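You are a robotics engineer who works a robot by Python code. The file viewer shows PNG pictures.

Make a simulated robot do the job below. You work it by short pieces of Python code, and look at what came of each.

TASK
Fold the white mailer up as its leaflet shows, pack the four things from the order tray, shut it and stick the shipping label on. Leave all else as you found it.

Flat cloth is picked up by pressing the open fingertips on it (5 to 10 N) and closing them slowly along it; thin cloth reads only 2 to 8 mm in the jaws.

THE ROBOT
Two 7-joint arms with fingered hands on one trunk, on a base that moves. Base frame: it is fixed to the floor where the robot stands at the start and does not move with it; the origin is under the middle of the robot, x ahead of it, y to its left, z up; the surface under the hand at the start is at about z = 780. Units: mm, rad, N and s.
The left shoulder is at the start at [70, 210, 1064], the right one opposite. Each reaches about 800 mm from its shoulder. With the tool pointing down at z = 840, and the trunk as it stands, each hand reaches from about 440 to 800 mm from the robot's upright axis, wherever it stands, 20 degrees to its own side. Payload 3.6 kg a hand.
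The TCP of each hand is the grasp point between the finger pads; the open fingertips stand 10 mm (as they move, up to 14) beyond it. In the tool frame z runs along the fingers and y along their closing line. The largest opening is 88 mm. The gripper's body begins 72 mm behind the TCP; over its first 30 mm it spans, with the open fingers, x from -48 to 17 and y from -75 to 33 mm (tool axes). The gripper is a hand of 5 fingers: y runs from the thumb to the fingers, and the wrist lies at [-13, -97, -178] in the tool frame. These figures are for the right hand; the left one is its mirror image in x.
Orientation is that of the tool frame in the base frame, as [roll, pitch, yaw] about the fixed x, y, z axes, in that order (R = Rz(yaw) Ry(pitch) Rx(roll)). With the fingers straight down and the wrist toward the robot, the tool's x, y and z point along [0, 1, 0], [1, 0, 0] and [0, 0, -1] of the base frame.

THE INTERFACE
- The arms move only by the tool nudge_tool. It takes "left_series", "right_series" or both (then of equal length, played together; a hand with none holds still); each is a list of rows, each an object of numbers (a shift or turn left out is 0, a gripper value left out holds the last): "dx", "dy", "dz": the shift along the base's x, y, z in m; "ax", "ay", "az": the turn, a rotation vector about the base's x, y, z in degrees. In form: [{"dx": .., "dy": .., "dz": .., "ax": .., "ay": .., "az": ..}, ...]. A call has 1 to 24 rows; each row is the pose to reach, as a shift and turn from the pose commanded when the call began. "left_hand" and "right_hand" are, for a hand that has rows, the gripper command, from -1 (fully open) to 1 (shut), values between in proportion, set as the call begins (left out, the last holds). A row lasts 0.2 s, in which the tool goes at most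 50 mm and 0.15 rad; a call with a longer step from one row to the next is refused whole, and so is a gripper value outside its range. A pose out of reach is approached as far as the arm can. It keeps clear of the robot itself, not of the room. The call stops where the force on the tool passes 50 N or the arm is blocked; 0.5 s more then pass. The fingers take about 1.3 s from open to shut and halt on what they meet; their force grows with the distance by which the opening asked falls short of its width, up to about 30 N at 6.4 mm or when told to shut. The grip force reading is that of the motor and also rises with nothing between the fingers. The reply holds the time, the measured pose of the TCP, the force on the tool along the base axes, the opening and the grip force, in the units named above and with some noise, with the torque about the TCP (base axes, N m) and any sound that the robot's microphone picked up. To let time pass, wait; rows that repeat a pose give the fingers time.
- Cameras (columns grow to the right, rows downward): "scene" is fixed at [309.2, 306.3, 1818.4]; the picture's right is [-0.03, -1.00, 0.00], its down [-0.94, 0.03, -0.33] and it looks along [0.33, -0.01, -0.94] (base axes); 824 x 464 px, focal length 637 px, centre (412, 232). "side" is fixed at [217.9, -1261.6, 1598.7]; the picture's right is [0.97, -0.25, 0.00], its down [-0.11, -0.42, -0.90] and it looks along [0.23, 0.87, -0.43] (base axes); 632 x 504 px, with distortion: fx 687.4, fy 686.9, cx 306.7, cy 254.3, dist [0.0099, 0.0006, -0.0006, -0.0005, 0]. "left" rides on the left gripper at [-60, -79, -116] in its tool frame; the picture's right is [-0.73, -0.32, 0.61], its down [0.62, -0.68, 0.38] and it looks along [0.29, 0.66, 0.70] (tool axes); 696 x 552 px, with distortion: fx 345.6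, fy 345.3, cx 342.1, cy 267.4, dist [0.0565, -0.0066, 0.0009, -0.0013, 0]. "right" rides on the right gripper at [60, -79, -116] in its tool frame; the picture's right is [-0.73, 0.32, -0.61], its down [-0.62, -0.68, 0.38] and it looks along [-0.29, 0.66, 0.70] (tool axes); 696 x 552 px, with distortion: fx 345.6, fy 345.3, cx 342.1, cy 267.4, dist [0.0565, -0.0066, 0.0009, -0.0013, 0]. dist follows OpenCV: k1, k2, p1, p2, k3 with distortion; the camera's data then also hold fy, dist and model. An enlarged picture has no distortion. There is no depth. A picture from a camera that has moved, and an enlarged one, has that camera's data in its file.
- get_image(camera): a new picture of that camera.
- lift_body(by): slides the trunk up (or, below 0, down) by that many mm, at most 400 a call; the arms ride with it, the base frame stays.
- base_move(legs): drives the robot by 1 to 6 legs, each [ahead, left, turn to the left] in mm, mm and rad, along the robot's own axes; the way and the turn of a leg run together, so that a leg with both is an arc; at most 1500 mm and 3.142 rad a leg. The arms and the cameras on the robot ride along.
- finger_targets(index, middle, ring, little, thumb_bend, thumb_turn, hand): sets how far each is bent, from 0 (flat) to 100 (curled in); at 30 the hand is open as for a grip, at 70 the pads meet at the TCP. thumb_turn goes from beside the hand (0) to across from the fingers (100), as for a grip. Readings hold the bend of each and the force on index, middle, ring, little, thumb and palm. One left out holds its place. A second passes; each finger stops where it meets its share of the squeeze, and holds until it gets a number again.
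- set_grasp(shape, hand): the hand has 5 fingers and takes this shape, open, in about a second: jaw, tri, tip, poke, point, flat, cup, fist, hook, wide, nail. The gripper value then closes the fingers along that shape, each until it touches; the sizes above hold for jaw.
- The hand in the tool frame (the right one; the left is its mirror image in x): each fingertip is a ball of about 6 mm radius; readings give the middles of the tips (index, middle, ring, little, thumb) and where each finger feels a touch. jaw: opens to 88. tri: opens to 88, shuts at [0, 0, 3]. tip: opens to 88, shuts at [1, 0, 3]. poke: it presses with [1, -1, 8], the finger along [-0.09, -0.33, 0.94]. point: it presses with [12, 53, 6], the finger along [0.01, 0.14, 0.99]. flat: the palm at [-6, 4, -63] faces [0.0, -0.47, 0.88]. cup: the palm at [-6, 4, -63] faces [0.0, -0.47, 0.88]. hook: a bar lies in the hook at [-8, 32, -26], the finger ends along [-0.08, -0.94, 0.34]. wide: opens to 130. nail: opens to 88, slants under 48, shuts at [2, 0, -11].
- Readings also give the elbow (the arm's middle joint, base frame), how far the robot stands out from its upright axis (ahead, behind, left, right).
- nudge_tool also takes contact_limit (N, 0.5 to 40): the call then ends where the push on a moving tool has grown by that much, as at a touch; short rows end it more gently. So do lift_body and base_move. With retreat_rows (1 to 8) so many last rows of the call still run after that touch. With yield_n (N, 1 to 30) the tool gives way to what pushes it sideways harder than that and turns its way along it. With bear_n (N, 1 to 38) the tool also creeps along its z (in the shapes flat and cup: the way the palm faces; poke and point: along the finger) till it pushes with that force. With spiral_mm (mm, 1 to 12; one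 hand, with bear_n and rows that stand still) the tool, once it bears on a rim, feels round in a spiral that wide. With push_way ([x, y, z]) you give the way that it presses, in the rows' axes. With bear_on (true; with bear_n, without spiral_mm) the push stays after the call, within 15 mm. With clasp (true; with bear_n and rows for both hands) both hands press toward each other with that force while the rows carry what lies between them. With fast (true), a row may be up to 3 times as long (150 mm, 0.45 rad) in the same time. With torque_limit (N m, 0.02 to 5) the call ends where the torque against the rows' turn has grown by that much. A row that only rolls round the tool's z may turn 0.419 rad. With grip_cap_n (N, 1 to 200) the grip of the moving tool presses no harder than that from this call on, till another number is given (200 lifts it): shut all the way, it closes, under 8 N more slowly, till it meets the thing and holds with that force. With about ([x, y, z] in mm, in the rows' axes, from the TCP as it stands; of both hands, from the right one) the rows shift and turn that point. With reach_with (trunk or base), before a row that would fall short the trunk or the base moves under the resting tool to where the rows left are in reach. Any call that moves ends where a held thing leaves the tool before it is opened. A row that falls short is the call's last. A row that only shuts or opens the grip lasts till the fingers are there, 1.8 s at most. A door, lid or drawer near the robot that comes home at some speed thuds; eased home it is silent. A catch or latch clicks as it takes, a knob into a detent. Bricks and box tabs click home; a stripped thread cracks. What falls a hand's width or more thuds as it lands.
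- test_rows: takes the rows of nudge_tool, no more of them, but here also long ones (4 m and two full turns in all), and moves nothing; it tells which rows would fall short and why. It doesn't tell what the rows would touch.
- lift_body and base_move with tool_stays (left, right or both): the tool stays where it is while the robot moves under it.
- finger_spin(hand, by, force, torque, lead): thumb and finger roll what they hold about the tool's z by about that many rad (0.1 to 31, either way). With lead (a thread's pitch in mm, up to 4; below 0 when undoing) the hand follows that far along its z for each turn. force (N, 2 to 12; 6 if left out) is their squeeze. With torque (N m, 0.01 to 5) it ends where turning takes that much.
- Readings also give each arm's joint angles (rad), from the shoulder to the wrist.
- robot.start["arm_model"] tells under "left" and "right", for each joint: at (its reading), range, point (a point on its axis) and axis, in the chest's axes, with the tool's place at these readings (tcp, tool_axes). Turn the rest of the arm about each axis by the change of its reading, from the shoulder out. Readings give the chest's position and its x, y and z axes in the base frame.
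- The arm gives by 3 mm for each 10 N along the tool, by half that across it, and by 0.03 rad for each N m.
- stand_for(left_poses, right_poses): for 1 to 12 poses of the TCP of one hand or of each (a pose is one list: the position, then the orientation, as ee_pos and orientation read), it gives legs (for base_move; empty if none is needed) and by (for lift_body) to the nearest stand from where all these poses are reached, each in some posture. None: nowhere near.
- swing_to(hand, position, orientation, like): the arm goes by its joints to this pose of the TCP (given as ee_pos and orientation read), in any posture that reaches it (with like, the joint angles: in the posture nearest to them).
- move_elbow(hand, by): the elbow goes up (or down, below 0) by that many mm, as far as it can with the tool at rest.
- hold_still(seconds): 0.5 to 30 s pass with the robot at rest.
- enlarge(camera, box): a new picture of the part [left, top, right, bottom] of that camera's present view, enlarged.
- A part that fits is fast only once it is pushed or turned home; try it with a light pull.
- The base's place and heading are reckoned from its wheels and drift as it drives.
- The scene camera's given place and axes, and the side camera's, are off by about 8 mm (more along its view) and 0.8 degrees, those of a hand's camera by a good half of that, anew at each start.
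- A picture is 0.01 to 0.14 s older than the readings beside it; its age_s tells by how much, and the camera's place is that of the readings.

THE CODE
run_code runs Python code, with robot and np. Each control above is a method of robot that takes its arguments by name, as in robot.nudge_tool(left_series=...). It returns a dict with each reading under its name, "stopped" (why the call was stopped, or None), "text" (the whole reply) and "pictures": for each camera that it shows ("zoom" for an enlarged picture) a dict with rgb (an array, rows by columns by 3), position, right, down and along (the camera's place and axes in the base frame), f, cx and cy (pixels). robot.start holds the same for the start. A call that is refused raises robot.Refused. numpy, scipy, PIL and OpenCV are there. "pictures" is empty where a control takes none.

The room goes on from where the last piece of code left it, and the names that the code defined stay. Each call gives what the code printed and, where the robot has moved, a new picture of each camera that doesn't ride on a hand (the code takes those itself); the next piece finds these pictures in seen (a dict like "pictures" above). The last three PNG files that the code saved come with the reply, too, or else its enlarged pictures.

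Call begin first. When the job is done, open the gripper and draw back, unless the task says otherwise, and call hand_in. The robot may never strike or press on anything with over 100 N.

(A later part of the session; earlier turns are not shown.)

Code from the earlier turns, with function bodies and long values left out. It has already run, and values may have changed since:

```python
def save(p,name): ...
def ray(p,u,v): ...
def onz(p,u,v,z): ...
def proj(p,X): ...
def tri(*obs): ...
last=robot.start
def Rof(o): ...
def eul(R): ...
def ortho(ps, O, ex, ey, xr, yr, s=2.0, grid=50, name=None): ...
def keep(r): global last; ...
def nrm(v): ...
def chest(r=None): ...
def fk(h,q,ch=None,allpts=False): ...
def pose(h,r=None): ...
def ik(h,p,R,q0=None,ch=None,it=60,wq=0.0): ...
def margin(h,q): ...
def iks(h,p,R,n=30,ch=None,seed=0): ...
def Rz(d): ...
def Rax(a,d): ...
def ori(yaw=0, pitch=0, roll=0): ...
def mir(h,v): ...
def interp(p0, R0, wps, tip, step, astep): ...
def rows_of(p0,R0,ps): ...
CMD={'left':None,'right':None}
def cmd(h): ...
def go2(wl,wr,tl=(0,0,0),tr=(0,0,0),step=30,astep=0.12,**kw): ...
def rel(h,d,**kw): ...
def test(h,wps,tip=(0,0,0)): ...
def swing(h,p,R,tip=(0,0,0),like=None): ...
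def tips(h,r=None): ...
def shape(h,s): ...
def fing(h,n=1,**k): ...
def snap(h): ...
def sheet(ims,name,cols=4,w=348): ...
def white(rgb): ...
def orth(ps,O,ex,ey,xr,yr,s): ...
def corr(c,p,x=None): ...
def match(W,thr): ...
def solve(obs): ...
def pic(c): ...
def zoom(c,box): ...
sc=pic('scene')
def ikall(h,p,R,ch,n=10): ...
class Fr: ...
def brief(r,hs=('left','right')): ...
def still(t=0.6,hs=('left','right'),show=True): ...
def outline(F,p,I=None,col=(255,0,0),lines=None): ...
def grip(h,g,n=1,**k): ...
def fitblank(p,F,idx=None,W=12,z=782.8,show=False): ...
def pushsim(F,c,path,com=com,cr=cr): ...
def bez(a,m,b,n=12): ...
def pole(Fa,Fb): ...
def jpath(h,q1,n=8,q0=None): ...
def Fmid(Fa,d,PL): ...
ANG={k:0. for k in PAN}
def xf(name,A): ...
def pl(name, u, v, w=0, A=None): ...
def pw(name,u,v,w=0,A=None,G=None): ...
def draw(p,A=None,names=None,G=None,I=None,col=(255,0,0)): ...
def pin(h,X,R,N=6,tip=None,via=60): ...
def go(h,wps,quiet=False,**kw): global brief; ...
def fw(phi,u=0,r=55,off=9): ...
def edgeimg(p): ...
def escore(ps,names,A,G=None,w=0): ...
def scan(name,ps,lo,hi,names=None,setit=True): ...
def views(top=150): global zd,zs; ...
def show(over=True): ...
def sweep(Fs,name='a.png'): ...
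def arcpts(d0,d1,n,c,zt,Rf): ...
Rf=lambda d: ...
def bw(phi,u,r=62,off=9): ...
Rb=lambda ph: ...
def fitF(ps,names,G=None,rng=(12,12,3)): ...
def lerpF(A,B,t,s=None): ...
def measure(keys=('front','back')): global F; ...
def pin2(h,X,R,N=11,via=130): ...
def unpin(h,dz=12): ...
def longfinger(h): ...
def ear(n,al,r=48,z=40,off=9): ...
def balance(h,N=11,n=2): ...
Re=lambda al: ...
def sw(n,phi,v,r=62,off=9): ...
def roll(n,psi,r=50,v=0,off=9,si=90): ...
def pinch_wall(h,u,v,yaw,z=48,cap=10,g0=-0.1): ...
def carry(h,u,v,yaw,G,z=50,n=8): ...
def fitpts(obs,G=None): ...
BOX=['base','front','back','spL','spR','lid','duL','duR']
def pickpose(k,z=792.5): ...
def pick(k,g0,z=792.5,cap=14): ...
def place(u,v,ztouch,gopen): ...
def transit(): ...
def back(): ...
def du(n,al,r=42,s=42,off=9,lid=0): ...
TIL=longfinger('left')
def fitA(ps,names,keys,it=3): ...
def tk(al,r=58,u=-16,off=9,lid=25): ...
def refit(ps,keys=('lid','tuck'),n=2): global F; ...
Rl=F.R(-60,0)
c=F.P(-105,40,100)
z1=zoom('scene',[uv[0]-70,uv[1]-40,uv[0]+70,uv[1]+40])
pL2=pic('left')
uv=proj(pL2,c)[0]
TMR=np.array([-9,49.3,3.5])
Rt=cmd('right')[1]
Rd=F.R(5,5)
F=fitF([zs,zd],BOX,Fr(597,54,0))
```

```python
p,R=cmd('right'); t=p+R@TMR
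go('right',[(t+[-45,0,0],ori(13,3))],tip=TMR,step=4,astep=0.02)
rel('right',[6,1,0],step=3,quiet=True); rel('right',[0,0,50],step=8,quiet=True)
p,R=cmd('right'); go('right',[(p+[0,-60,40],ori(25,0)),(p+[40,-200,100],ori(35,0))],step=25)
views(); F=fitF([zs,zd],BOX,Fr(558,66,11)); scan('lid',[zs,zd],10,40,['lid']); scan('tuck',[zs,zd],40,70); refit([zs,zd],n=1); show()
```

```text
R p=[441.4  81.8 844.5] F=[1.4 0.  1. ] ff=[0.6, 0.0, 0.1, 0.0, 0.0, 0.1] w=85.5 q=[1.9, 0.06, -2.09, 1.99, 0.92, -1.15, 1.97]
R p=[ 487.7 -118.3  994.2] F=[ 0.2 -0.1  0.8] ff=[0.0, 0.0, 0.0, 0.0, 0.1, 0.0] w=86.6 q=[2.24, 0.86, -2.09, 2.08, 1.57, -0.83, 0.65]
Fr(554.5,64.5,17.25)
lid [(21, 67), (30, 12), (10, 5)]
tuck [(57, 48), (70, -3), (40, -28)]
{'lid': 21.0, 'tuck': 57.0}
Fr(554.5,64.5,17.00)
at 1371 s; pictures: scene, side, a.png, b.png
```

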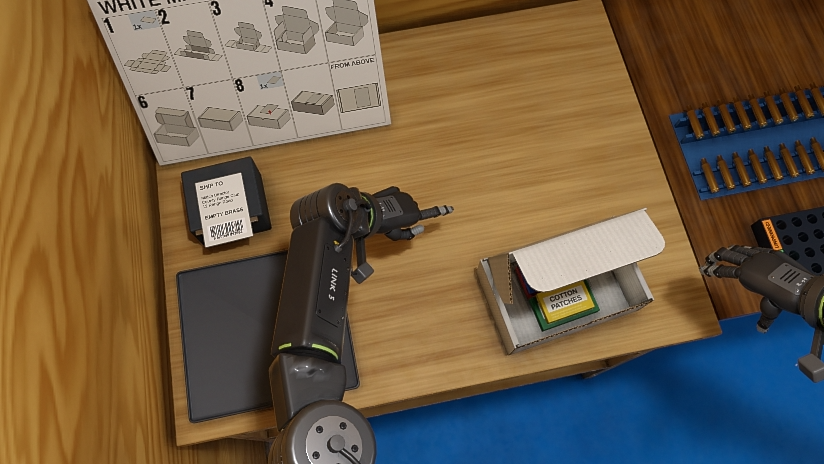

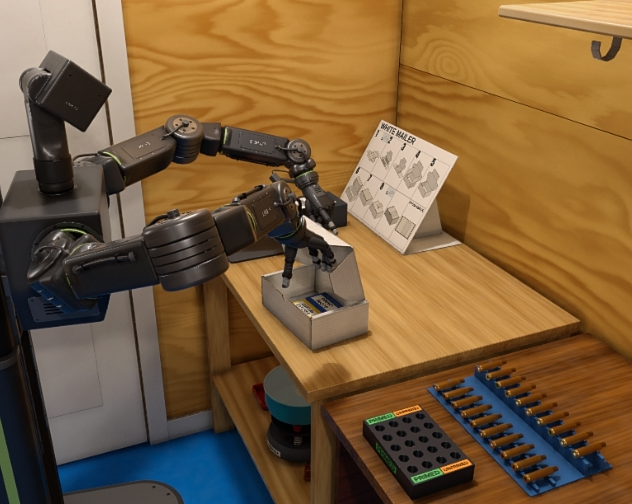

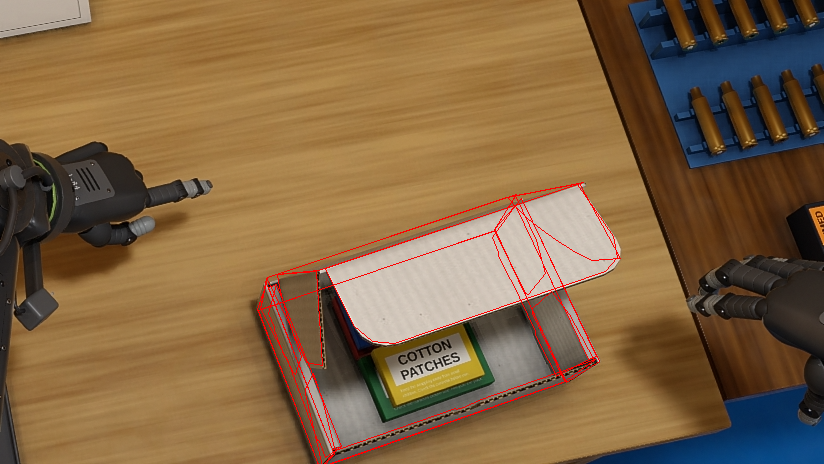

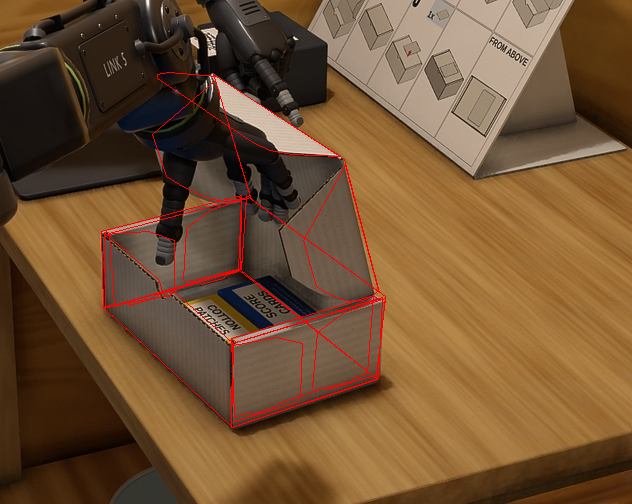

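```python
ANG.update(duR=92,duL=86)
shape('left','jaw'); shape('left','jaw'); CMD['left']=None
Rb=F.R(-92,0)
W=[(F.P(-170,115,120),F.R(-85,0)),(F.P(-56,112,100),Rb),(F.P(-56,108,52),Rb),(F.P(-56,93,52),Rb)]
r=test('left',W)
if 'short' not in r['text'].split('\n')[0] or 'no row' in r['text'].lower():
    go('left',W[:3],step=18); go('left',W[3:],step=3)
    print([F.L(t) for t in tips('left')])
views(); F=fitF([zs,zd],BOX,F); show()
```

```text
every row is in reach
left fingertips at the last pose, as now bent (base frame): [[634.0, 98.0, 831.0], [648.0, 100.0, 830.0], [661.0, 104.0, 833.0], [673.0, 112.0, 848.0], [613.0, 195.0, 832.0]]
L p=[641.1 151.  833.5] F=[-0.2  0.5  0.2] ff=[0.0, 0.0, 0.0, 0.0, 0.1, 0.1] w=82.3 q=[1.65, 0.46, -2.09, 0.92, -0.56, 0.93, 1.9]
L p=[625.7 147.4 833.5] F=[-0.4  0.   0.1] ff=[0.0, 0.0, 0.0, 0.1, 0.0, 0.0] w=82.3 q=[1.69, 0.51, -2.12, 1.05, -0.58, 0.86, 1.95]
[array([-9.3, 86.1, 47.7]), array([ -7.5, 100.2,  47.6]), array([ -9. , 114.3,  50.7]), array([-10.8, 127.5,  66.8]), array([-108.6,   94.1,   50.3])]
Fr(554.0,65.0,16.50)
at 1378 s; pictures: scene, side, a.png, b.png
```

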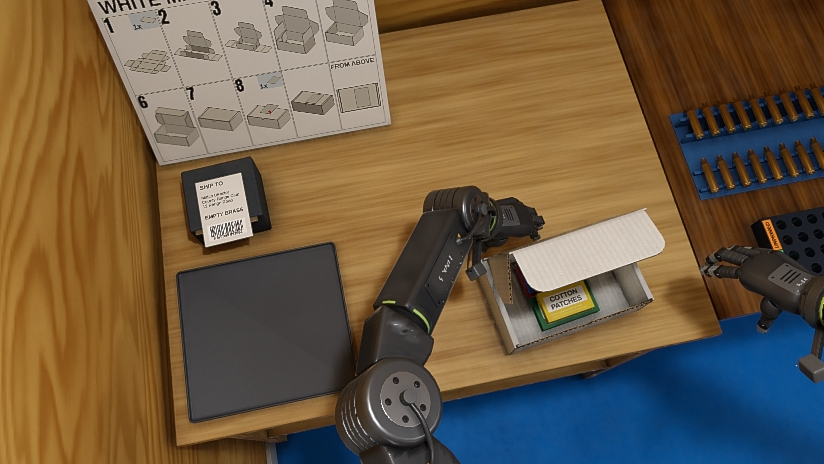

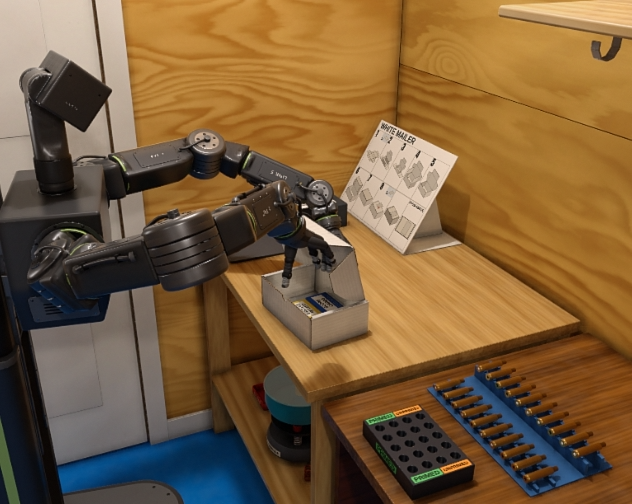

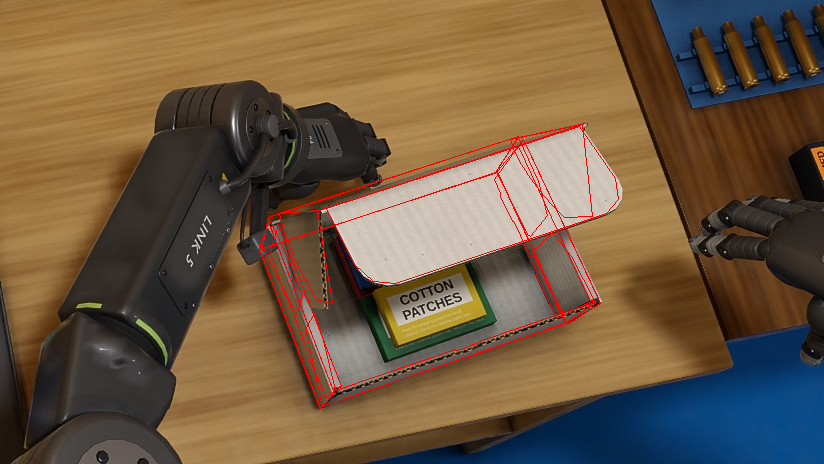

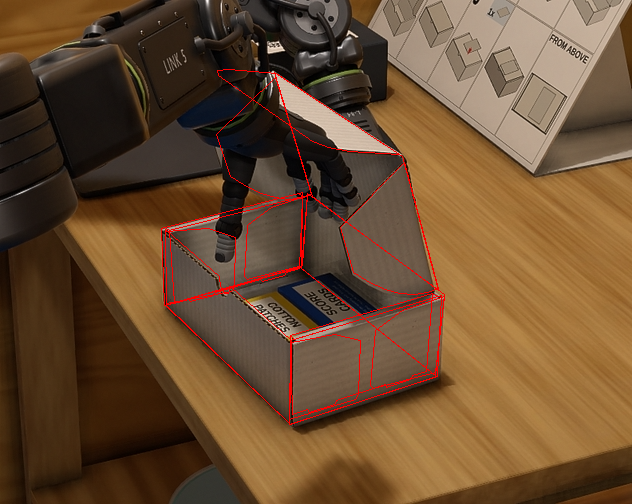

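```python
go('left',[(F.P(-55,90.5,52),F.R(-87.5,0))],step=2,astep=0.03); print([F.L(t) for t in tips('left')[[0,4]]])
def tk(lid,al,r=52,u=-35,off=9): return pw('tuck',u,289+r,-off,{'tuck':al,'lid':lid})
Rt=F.R(0,8)
go('right',[(F.P(150,-60,280),F.R(10,5)),(tk(21,57)+[0,0,45],Rt),(tk(21,57)+[0,0,8],Rt)],tip=TMR,step=20,quiet=True)
def state(keys=('lid','tuck')):
    global F
    views(); fitA([zs,zd],['lid','tuck','duL','duR'],list(keys)); F=fitF([zs,zd],BOX,F); fitA([zs,zd],['lid','tuck','duL','duR'],list(keys))
    R_,t_=xf('tuck',ANG)
    for i in (0,1,2):
        x=R_.T@(F.L(tips('right')[i])-t_); print(' finger',i,'u,r,w',np.round([x[0],x[1]-289,x[2]],1),end=';')
    print(); print('tuck tip',pl('tuck',0,361),'ffL',last['left_finger forces'],'ffR',last['right_finger forces'])
for ld,al in ((21,57),(26,68),(30,80),(33,90)):
    go('right',[(tk(ld,al),Rt)],tip=TMR,step=3); print(last['left_finger forces'])
ANG.update(lid=33,tuck=88); state(); show()
```

```text
L p=[624.8 143.3 833.8] F=[0.2 0.3 0. ] ff=[0.0, 0.1, 0.1, 0.0, 0.0, 0.0] w=82.3 q=[1.71, 0.52, -2.15, 1.11, -0.59, 0.79, 2.02]
[array([-5.5, 87.4, 48.2]), array([-105.1,   88.3,   50.5])]
R p=[ 483.2   91.5 1012.7] F=[-0.4 -0.5 -0.1] ff=[0.0, 0.0, 0.0, 0.0, 0.0, 0.0] w=86.6 q=[2.28, 0.13, -1.98, 1.87, 1.33, -0.99, 1.6]
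[0.1, 0.0, 0.1, 0.1, 0.0, 0.0]
R p=[468.7  86.7 996.5] F=[0.5 0.3 2. ] ff=[0.1, 1.8, 0.0, 0.0, 0.0, 0.0] w=86.7 q=[2.27, 0.14, -2.0, 1.96, 1.26, -1.01, 1.71]
[0.1, 0.0, 0.1, 0.0, 0.0, 0.0]
R p=[460.8  82.8 977.6] F=[ 0.7 -0.3  3.1] ff=[0.1, 2.6, 0.1, 0.1, 0.0, 0.0] w=86.2 q=[2.26, 0.13, -2.02, 2.0, 1.2, -1.0, 1.78]
[0.1, 0.0, 0.0, 0.0, 0.0, 0.0]
R p=[455.3  82.4 961.4] F=[0.2 0.1 3.1] ff=[0.0, 2.3, 0.1, 0.1, 0.1, 0.0] w=86.7 q=[2.23, 0.12, -2.04, 2.03, 1.15, -1.02, 1.83]
[0.0, 0.0, 0.0, 0.1, 0.0, 0.0]
{'lid': 26, 'tuck': 93}
Fr(554.0,65.0,16.50)
{'lid': 26, 'tuck': 93}
 finger 0 u,r,w [-50.2  69.2  -6.7]; finger 1 u,r,w [-36.1  70.8  -5.1]; finger 2 u,r,w [-21.4  67.9  -8.8];
tuck tip [  0.  -39.9 176.3] ffL [0.0, 0.0, 0.0, 0.1, 0.0, 0.0] ffR [0.0, 2.3, 0.1, 0.1, 0.1, 0.0]
at 1389 s; pictures: scene, side, a.png, b.png
```

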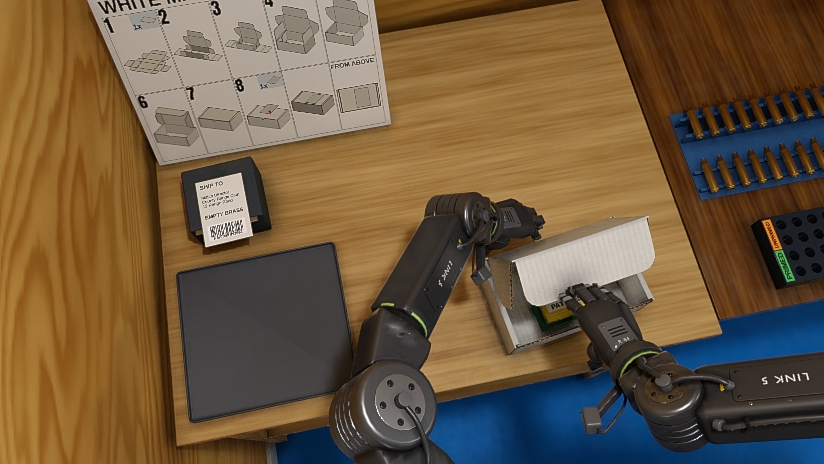

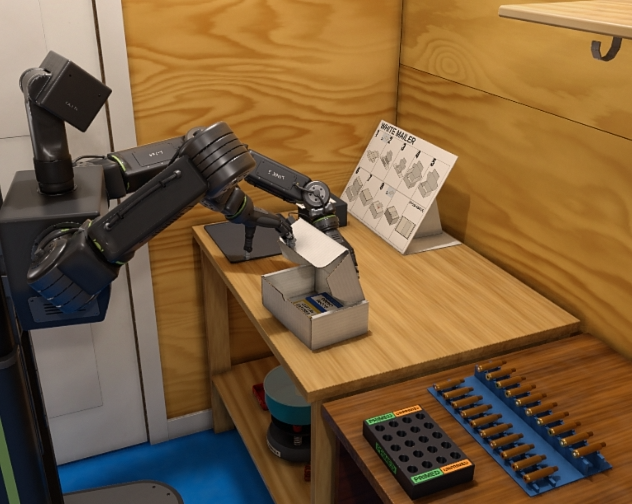

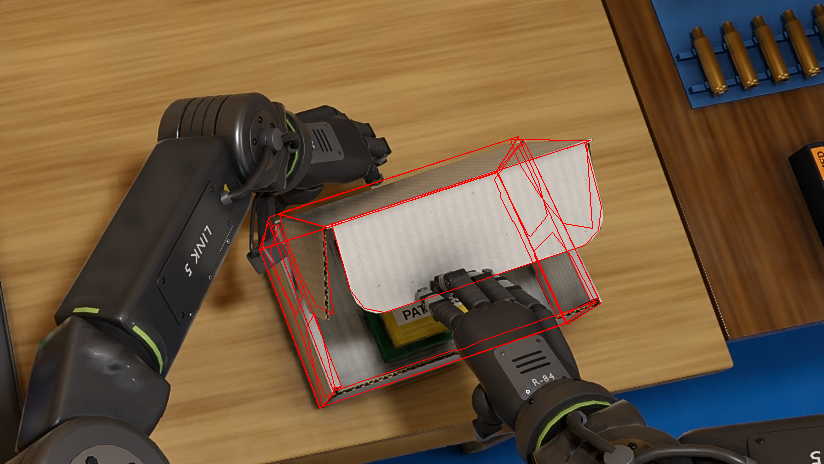

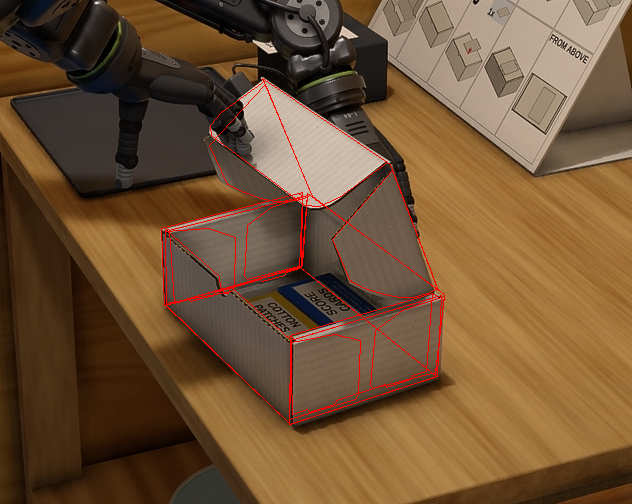

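```python
Rt=F.R(0,12)
go('right',[(tk(26,93,r=58,off=6),Rt),(tk(26,93,r=52,off=6),Rt)],tip=TMR,step=2,astep=0.02); print(last['left_finger forces'])
state()
c=F.P(-105,45,90); uv=proj(sc,c)[0]; z1=zoom('scene',[uv[0]-70,uv[1]-40,uv[0]+70,uv[1]+40]); save(z1,'c.png')
scan('duL',[z1,zd],70,100); show()
```

```text
R p=[471.4  85.1 965.9] F=[-1.6 -0.1  1.6] ff=[0.0, 2.3, 0.0, 0.1, 0.0, 0.0] w=86.7 q=[2.17, 0.13, -2.01, 2.01, 1.04, -1.07, 1.85]
[0.1, 0.0, 0.1, 0.0, 0.0, 0.1]
{'lid': 19, 'tuck': 99}
Fr(553.5,64.0,16.62)
{'lid': 19, 'tuck': 98}
 finger 0 u,r,w [-49.1  67.9  -6.4]; finger 1 u,r,w [-34.3  68.4  -5.8]; finger 2 u,r,w [-20.3  66.9  -8.7];
tuck tip [  0.  -24.8 183.9] ffL [0.1, 0.0, 0.1, 0.0, 0.0, 0.1] ffR [0.0, 2.3, 0.0, 0.1, 0.0, 0.0]
duL [(100, 7), (81, 5), (70, -2)]
at 1392 s; pictures: scene, side, c.png, a.png, b.png
```

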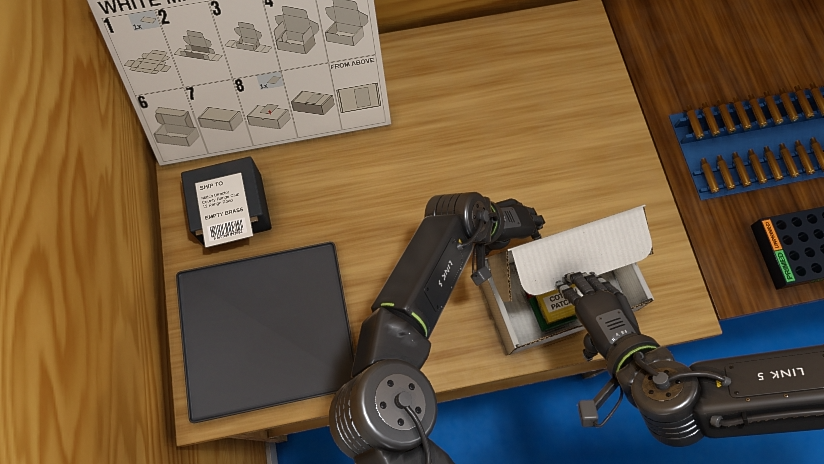

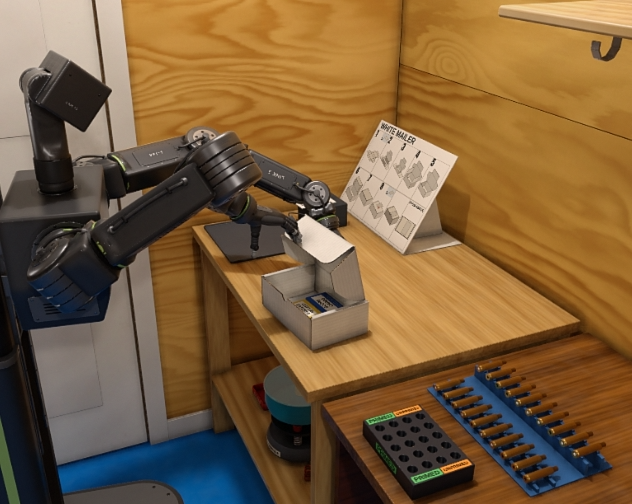

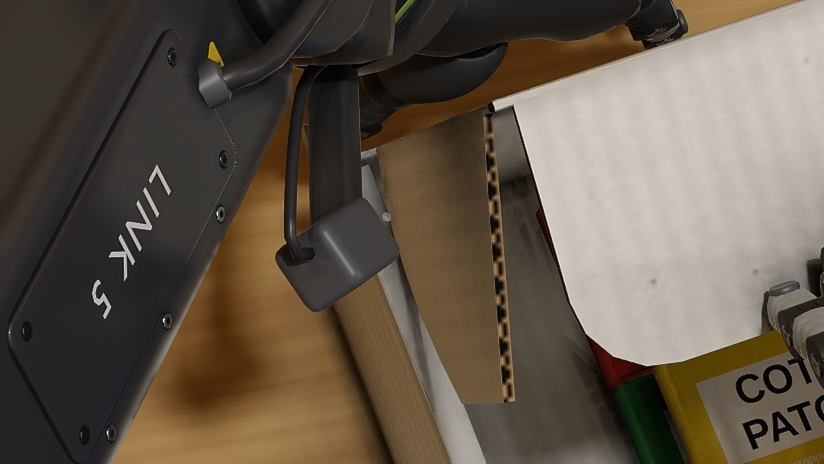

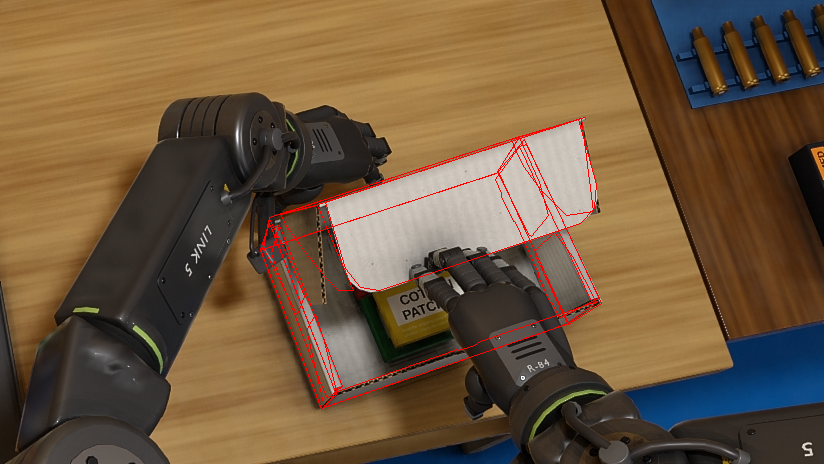

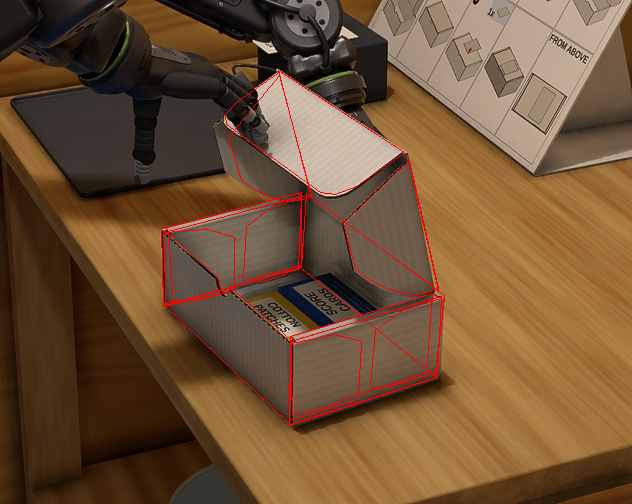

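```python
ANG['duL']=81
go('right',[(tk(20,85,r=66,off=7),Rt),(tk(21,72,r=66,off=9),Rt),(tk(21,60,r=66,off=14),Rt)],tip=TMR,step=2.5)
rel('right',[0,0,25],step=10,quiet=True)
go('left',[(F.P(-60,112,56),F.R(-88,0)),(F.P(-170,112,100),F.R(-85,0)),(F.P(-290,30,105),F.R(-80,0))],step=15,quiet=True)
TIL=longfinger('left'); CMD['left']=None
ANG.update(lid=22,tuck=72); state(); show()
def straddle(lid,al,b=48,D=72,u=-35,off=9):
    A={'lid':lid,'tuck':al}
    B=pl('tuck',u,289+b,-off,A)
    aa=np.arange(-8,90,0.25); P=np.array([pl('lid',u,289-a,-off,A) for a in aa]); d=np.linalg.norm(P-B,axis=1)
    i=np.where(d<=D)[0][-1]; y=(P[i]-B)/d[i]; pit=np.degrees(np.arctan2(y[2],y[1]))
    R=F.R(0,pit); return F.P(*((P[i]+B)/2))-3.5*R[:,2],R,pit,aa[i]
for ld,al in ((22,73),(35,75),(50,78),(55,106),(64,106),(70,104)):
    p,R,pit,a=straddle(ld,al); q,e,an=ik('right',p,R); print(ld,al,F.L(p),round(pit,1),a,np.round(q,2),round(e,1),margin('right',q).min().round(2))
```

```text
R p=[ 470.7   85.4 1015.4] F=[ 0.6 -1.  -0.3] ff=[0.0, 0.0, 0.0, 0.1, 0.0, 0.0] w=86.7 q=[2.27, 0.17, -1.95, 1.98, 1.19, -1.06, 1.73]
[[-9.7, 80.2, -21.5], [8.2, -6.2, -48.2], [21.2, -8.2, -52.9], [30.8, -7.7, -55.9], [-14.8, 26.4, -22.2]]
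{'lid': 20, 'tuck': 70}
Fr(553.5,66.0,16.88)
{'lid': 20, 'tuck': 71}
 finger 0 u,r,w [-47.7  66.3 -51.4]; finger 1 u,r,w [-32.9  66.5 -50.6]; finger 2 u,r,w [-18.9  66.4 -53.9];
tuck tip [  0.  -32.8 215.2] ffL [0.0, 0.0, 0.1, 0.0, 0.0, 0.0] ffR [0.0, 0.0, 0.1, 0.0, 0.1, 0.0]
22 73 [-35.   20.3 205.9] -25.4 26.75 [ 1.9 -0.2 -1.9  0.7  2.  -1.4  0.6] 0.0 0.02
35 75 [-35.   -6.8 188.6] -11.5 27.5 [ 2.   0.  -1.9  1.4  1.7 -1.1  1. ] 0.0 0.33
50 78 [-35.  -31.9 161.5] 4.8 28.5 [ 2.1  0.1 -2.   1.8  1.2 -0.9  1.6] 0.0 0.46
55 106 [-35.  -23.6 136.8] 14.2 47.75 [ 2.   0.1 -2.1  1.8  0.9 -1.   1.9] 0.0 0.44
64 106 [-35.  -31.6 120.3] 23.2 47.75 [ 2.   0.1 -2.2  1.9  0.6 -1.1  2.1] 0.0 0.3
70 104 [-35.  -37.1 109.3] 29.4 45.75 [ 1.9  0.  -2.2  2.   0.4 -1.2  2.2] 0.0 0.18
at 1407 s; pictures: scene, side, a.png, b.png
```

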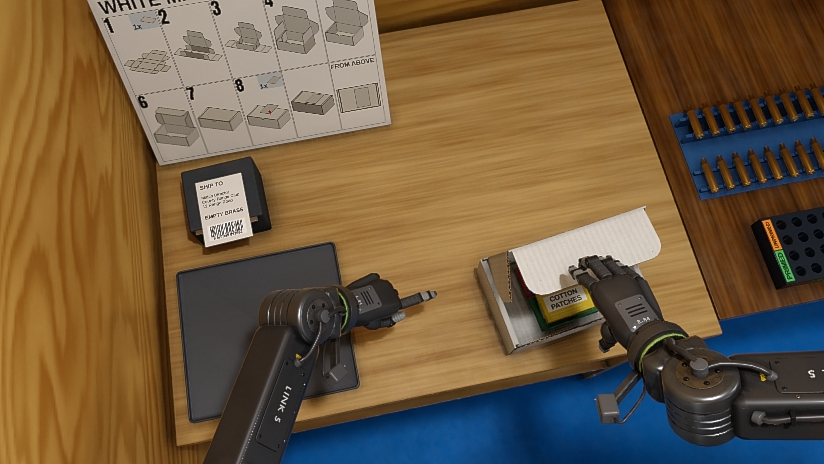

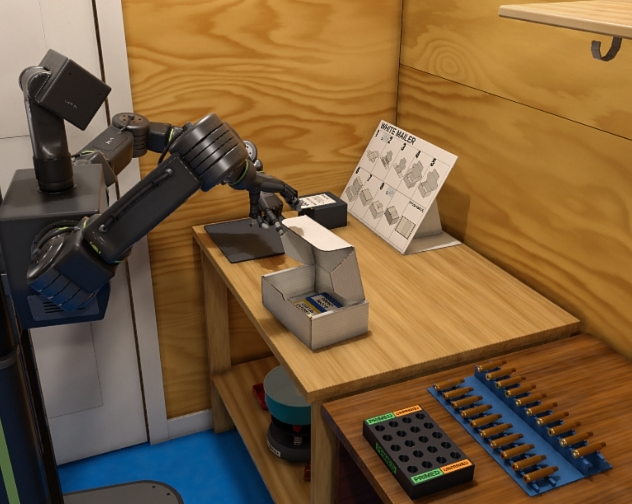

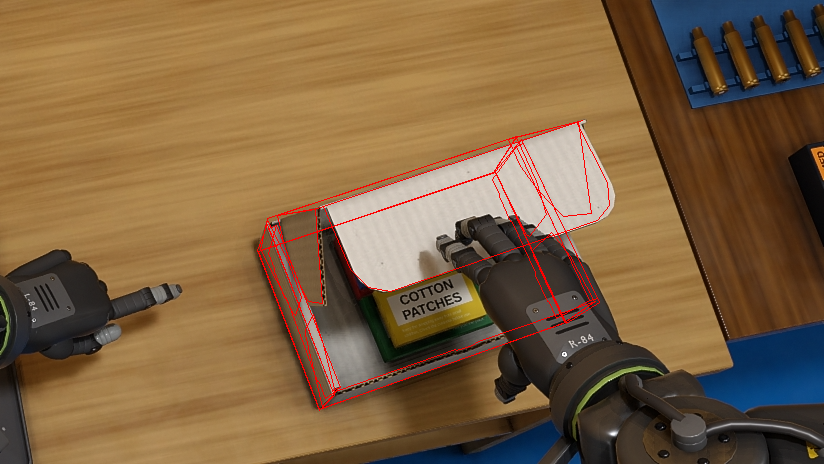

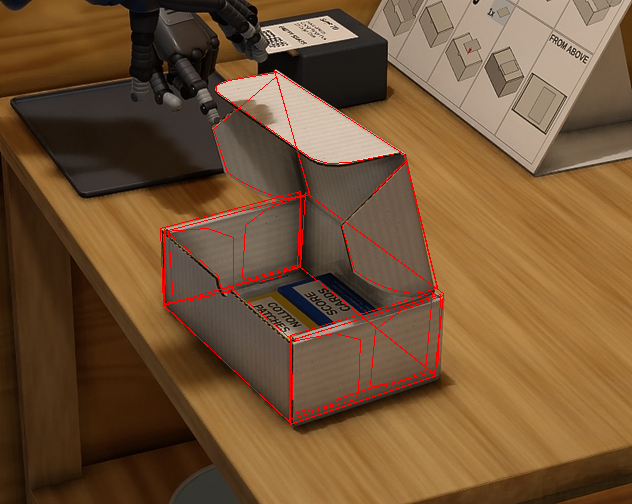

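```python
r=grip('right',-0.36,n=2); print(r['right_grip_width'],r['right_fingertips'])
ft=np.array(r['right_fingertips']); TH=ft[4]; D=np.linalg.norm((ft[1]-ft[4])[1:]); print(D)
def strad(lid,al,b=48,u=-35,off=6.5,pmin=-19):
    p,R,pit,a=straddle(lid,al,b,D,u,off); R=F.R(0,max(pit,pmin))
    return pw('tuck',u,289+b,-off,{'lid':lid,'tuck':al}),R
def dl(lid,al,r=46,s=78,off=5.5): return pw('duL',-(102.5+r),150+s,-off,{'duL':al,'lid':lid})
Rl=F.R(-82,0); CMD['right']=None
B,R=strad(20,71)
go('right',[(B+[0,0,55],R),(B+[0,0,12],R)],tip=TH,step=15)
go('left',[(dl(21,81)-35*F.u,Rl),(dl(21,81)-6*F.u,Rl)],tip=TIL,step=15)
go('right',[strad(21,76),strad(23,80)],tip=TH,step=2)
go('left',[(dl(23,94),Rl)],tip=TIL,step=2)
print(F.L(tips('left')[0]))
ANG.update(lid=22,tuck=80,duL=92); state(('lid','tuck','duL')); show()
```

```text
58.4 [[4.9, 36.5, 4.1], [-9.4, 35.5, 3.0], [-22.5, 36.1, 0.8], [-35.7, 37.9, -11.0], [0.2, -36.3, 2.7]]
71.80062673821169
R p=[ 569.1  107.6 1003.9] F=[-0.3  0.   0.7] ff=[0.0, 0.0, 0.1, 0.0, 0.1, 0.1] w=58.6 q=[1.94, -0.13, -1.81, 0.89, 1.83, -1.34, 0.7]
L p=[503.3 263.3 902.2] F=[ 0.8  0.1 -0.1] ff=[0.1, 0.1, 0.1, 0.1, 0.0, 0.0] w=39.8 q=[2.0, 1.14, -2.14, 1.76, -0.98, 0.86, 2.36]
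R p=[563.  104.4 981. ] F=[-0.5 -0.2  1.6] ff=[0.0, 0.0, 0.0, 0.0, 1.7, 0.0] w=61.0 q=[1.9, -0.09, -1.8, 0.99, 1.76, -1.31, 0.77]
L p=[504.  243.6 899.7] F=[-0.7  0.1  0.2] ff=[1.4, 0.0, 0.0, 0.0, 0.0, 0.1] w=46.7 q=[2.0, 1.11, -2.15, 1.78, -1.01, 0.82, 2.41]
[-96.6   5.9 145.7]
{'lid': 23, 'tuck': 81, 'duL': 105}
Fr(553.5,64.0,16.38)
{'lid': 23, 'tuck': 80, 'duL': 103}
 finger 0 u,r,w [-41.4 -17.   29.9]; finger 1 u,r,w [-27.1 -16.8  28.4]; finger 2 u,r,w [-14.1 -18.5  26.7];
tuck tip [  0.  -38.9 198. ] ffL [1.4, 0.0, 0.0, 0.0, 0.0, 0.1] ffR [0.0, 0.0, 0.0, 0.0, 1.3, 0.0]
at 1419 s; pictures: scene, side, a.png, b.png
```

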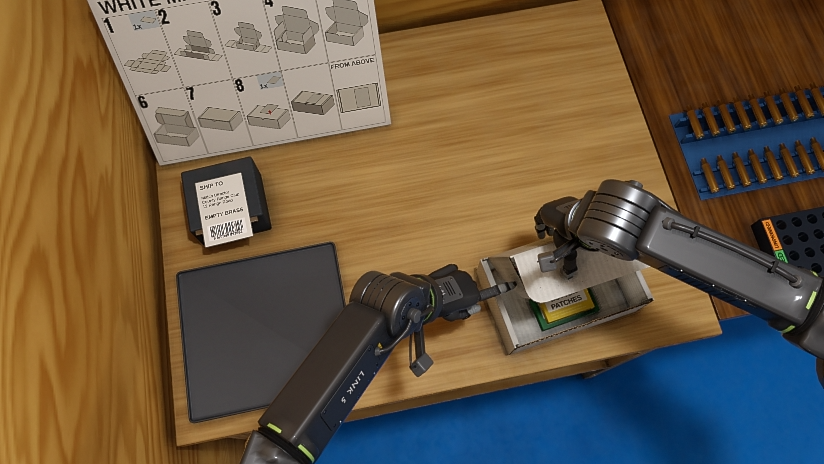

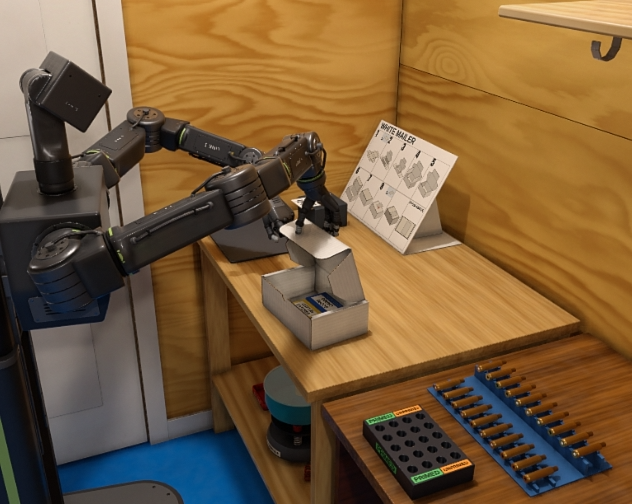

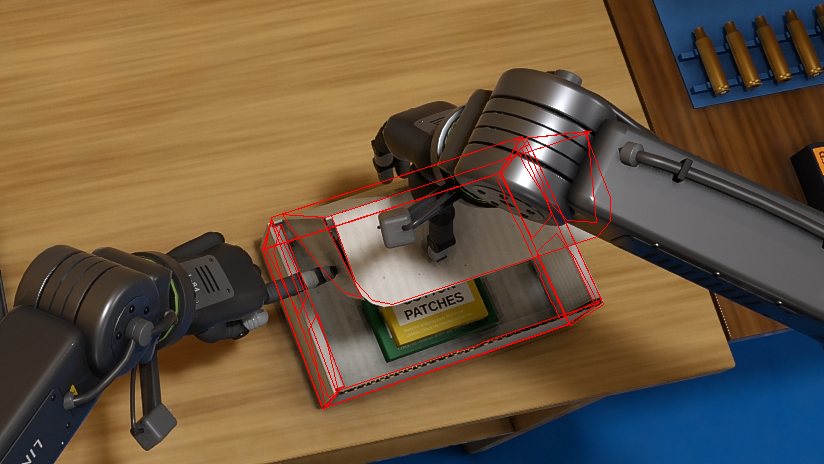

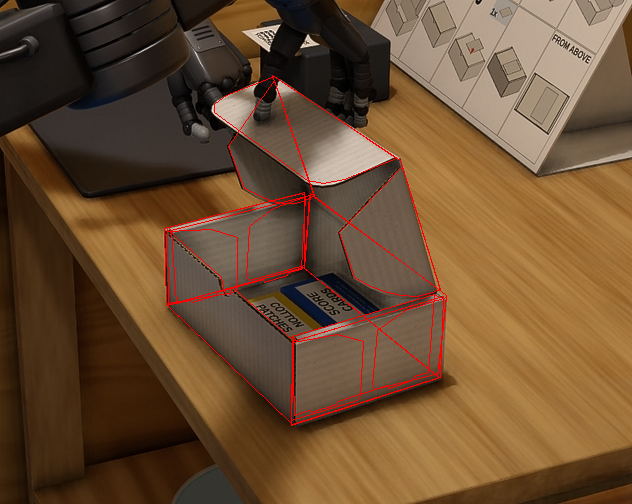

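```python
for l0,l1 in ((23,35),(35,47)):
    Ls=np.linspace(l0,l1,13)[1:]
    go2([(dl(l,91),Rl) for l in Ls],[strad(l,80+(l-23)*0.12) for l in Ls],TIL,TH,step=10,astep=0.1)
    ANG.update(lid=l1,tuck=82,duL=98); state(('lid','tuck','duL'))
scan('duR',[zd,zs],80,100)
show()
```

```text
L p=[494.3 243.5 883.7] F=[ 0.1 -0.2  0.3] ff=[0.2, 0.1, 0.0, 0.0, 0.0, 0.0] w=37.9 q=[2.0, 1.12, -2.2, 1.83, -1.02, 0.77, 2.41]
R p=[539.4  97.1 963.2] F=[0.3 0.2 2.1] ff=[0.1, 0.1, 0.0, 0.1, 1.6, 0.1] w=60.8 q=[1.93, 0.05, -1.84, 1.36, 1.58, -1.18, 1.05]
{'lid': 35, 'tuck': 80, 'duL': 93}
Fr(553.5,65.0,16.38)
{'lid': 35, 'tuck': 81, 'duL': 97}
 finger 0 u,r,w [-39.5 -12.3  35.2]; finger 1 u,r,w [-25.2 -12.1  33.6]; finger 2 u,r,w [-12.1 -13.8  32. ];
tuck tip [  0.  -60.9 170. ] ffL [0.2, 0.1, 0.0, 0.0, 0.0, 0.0] ffR [0.1, 0.1, 0.0, 0.1, 1.6, 0.1]
L p=[487.  241.4 865.9] F=[-0.5 -0.3  0.9] ff=[0.5, 0.0, 0.0, 0.0, 0.0, 0.1] w=44.7 q=[1.93, 1.15, -2.16, 1.85, -1.08, 0.75, 2.43]
R p=[520.3  91.3 943.4] F=[-0.1 -0.3  1.5] ff=[0.3, 0.4, 0.0, 0.0, 1.4, 0.0] w=59.0 q=[1.99, 0.12, -1.94, 1.68, 1.27, -1.04, 1.43]
{'lid': 46, 'tuck': 82, 'duL': 102}
Fr(551.0,62.5,16.62)
{'lid': 46, 'tuck': 84, 'duL': 103}
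 finger 0 u,r,w [-41.  -11.   37.6]; finger 1 u,r,w [-26.8 -10.8  36. ]; finger 2 u,r,w [-13.7 -12.5  34.4];
tuck tip [  0.  -73.8 138.8] ffL [0.5, 0.0, 0.0, 0.0, 0.0, 0.1] ffR [0.3, 0.4, 0.0, 0.0, 1.4, 0.0]
duR [(91, 12), (80, -6)]
at 1425 s; pictures: scene, side, a.png, b.png
```

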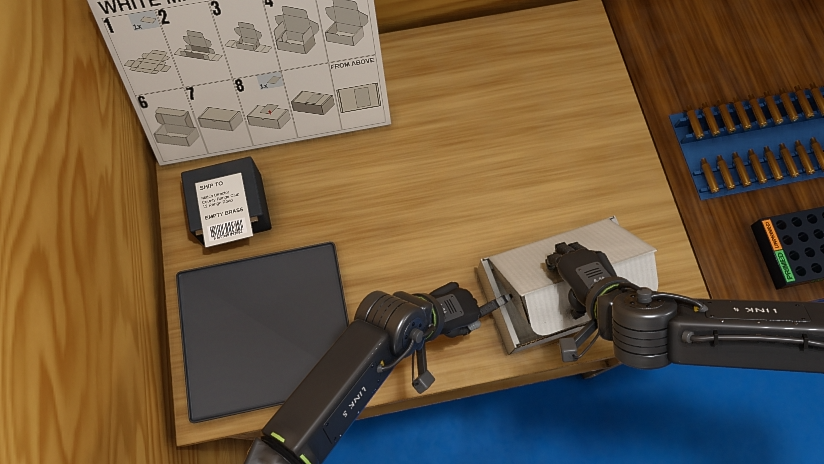

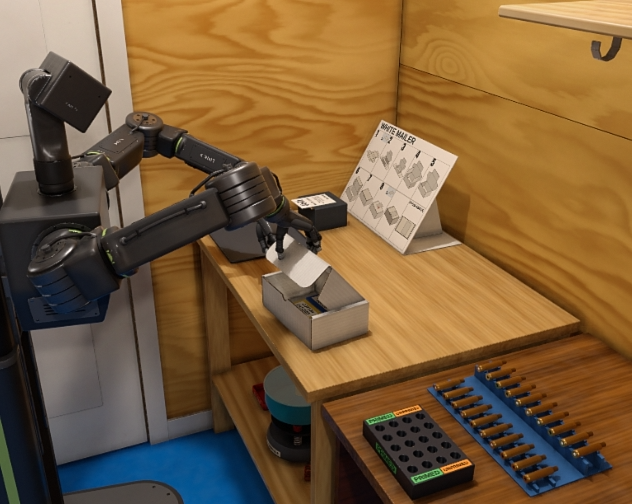

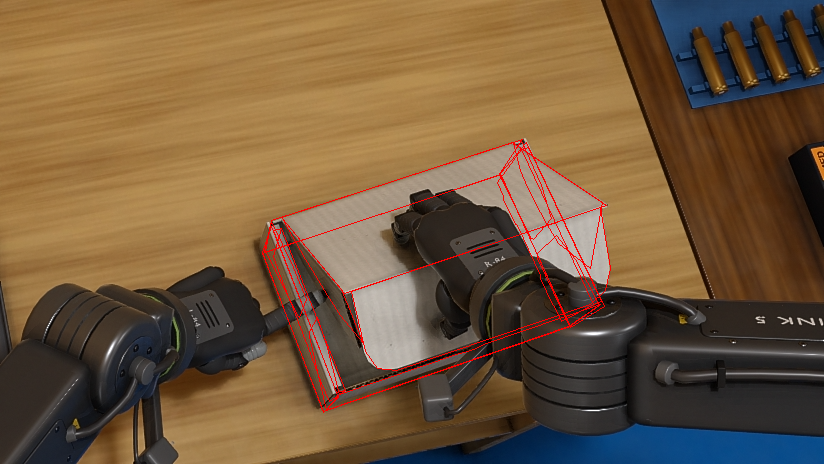

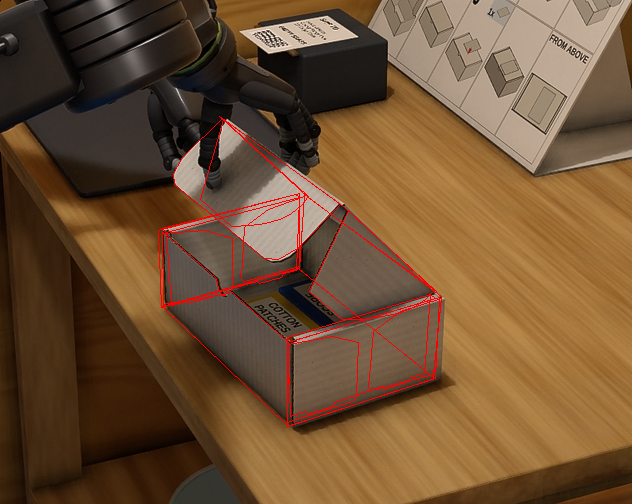

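```python
F=Fr(552.5,64,16.5)
rel('left',-25*F.u,step=3,quiet=True)
go('left',[(F.P(-230,40,110),F.R(-82,0))],tip=TIL,step=15,quiet=True)
shape('left','jaw'); shape('left','jaw'); CMD['left']=None
go('left',[(F.P(-220,112,110),F.R(-85,0)),(F.P(-150,114,100),F.R(-87,0)),(F.P(-56,112,95),F.R(-87.5,0)),(F.P(-55,106,52),F.R(-87.5,0))],step=18)
go('left',[(F.P(-55,89.5,52),F.R(-87.5,0))],step=2)
print([F.L(t) for t in tips('left')[[0,4]]])
ANG.update(duL=90); state(); show()
```

```text
L p=[638.1 146.6 836. ] F=[-0.4  0.1 -1.2] ff=[0.0, 0.1, 0.0, 0.0, 0.0, 0.0] w=81.6 q=[1.64, 0.51, -1.99, 1.01, -0.72, 0.88, 2.06]
L p=[623.6 142.4 835.2] F=[0.3 0.5 0.1] ff=[0.0, 0.0, 0.1, 0.0, 0.1, 0.0] w=81.6 q=[1.67, 0.56, -2.02, 1.13, -0.74, 0.83, 2.11]
[array([-5.4, 87.5, 50.8]), array([-104.8,   88.1,   51.2])]
{'lid': 47, 'tuck': 84}
Fr(553.5,64.5,16.38)
{'lid': 47, 'tuck': 82}
 finger 0 u,r,w [-40.4 -10.7  33.5]; finger 1 u,r,w [-26.1 -10.   32.9]; finger 2 u,r,w [-11.9  -9.6  30.3];
tuck tip [  0.  -76.3 138.2] ffL [0.0, 0.0, 0.1, 0.0, 0.1, 0.0] ffR [0.0, 0.5, 0.0, 0.1, 1.4, 0.0]
at 1438 s; pictures: scene, side, a.png, b.png
```

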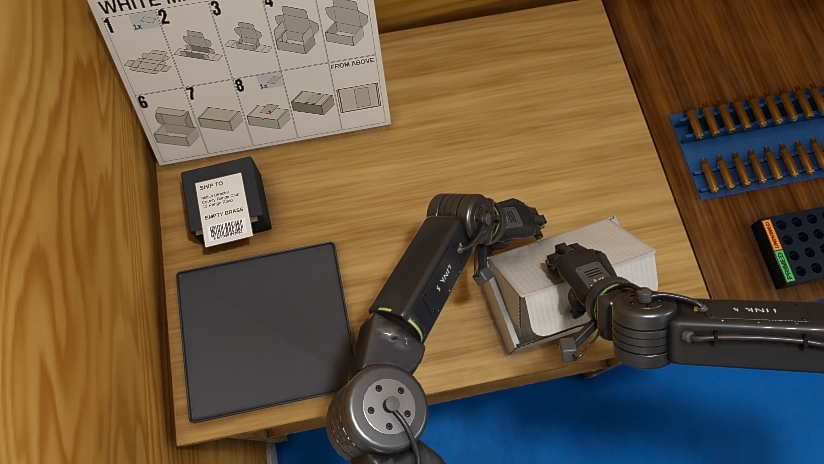

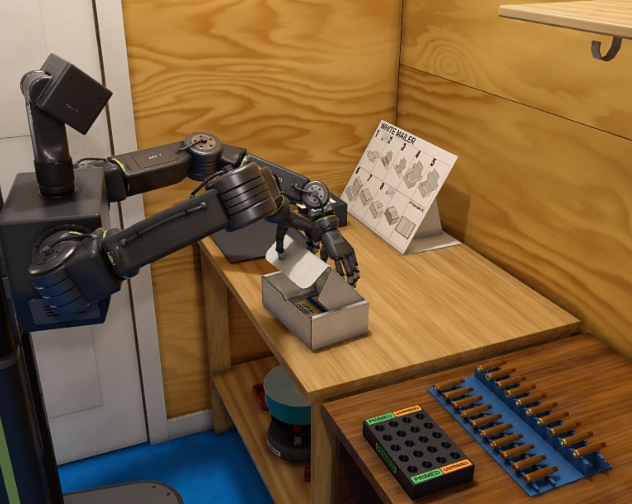

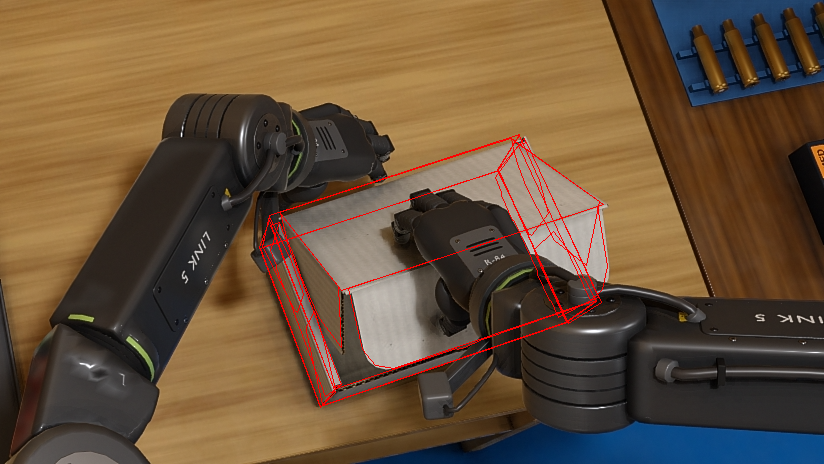

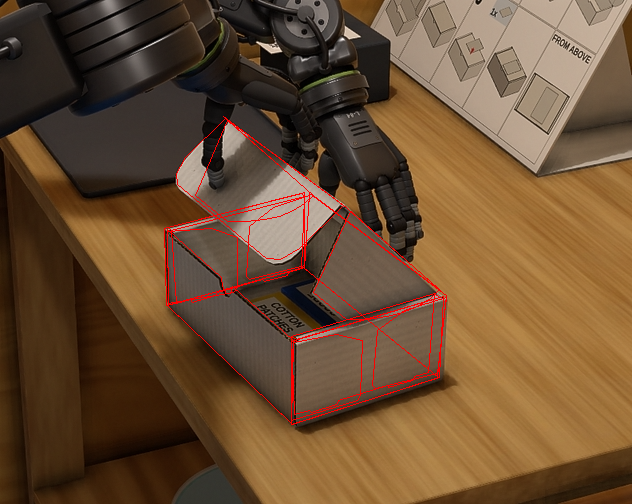

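```python
def thumbpos():
    R_,t_=xf('tuck',ANG); x=R_.T@(F.L(tips('right')[4])-t_); print('thumb u,r,w',np.round([x[0],x[1]-289,x[2]],1), last['right_fingertips'][4])
thumbpos()
def seg(a,b,n=10,**k):
    return go('right',[strad(*(np.array(a)+(np.array(b)-np.array(a))*t),**k) for t in np.linspace(0,1,n+1)[1:]],tip=TH,step=10)
seg((47,83),(52,97)); seg((52,97),(58,106))
ANG.update(lid=58,tuck=103); state(); thumbpos(); show()
pr=pic('right'); save(pr,'c.png')
```

```text
thumb u,r,w [-36.2  47.3  -6.9] [0.8, -35.9, 2.0]
R p=[521.4  89.8 926.5] F=[-1.1  0.5  2.3] ff=[0.0, 0.2, 0.0, 0.0, 2.9, 0.0] w=56.8 q=[1.97, 0.13, -1.98, 1.78, 1.04, -1.04, 1.62]
R p=[520.5  91.2 910.3] F=[-3.5 -0.4  2.7] ff=[0.0, 0.1, 0.1, 0.0, 3.0, 0.0] w=61.2 q=[1.93, 0.13, -2.01, 1.84, 0.85, -1.08, 1.76]
{'lid': 59, 'tuck': 103}
Fr(554.5,63.5,16.38)
{'lid': 59, 'tuck': 102}
 finger 0 u,r,w [-41.3   4.1  53.8]; finger 1 u,r,w [-27.   5.  53.]; finger 2 u,r,w [-12.8   2.9  51.1];
tuck tip [  0.  -64.6  91.3] ffL [0.1, 0.1, 0.0, 0.0, 0.1, 0.0] ffR [0.0, 0.1, 0.1, 0.0, 3.0, 0.0]
thumb u,r,w [-35.6  48.1  -5.4] [-0.7, -37.2, 3.8]
at 1447 s; pictures: scene, side, a.png, b.png, c.png
```

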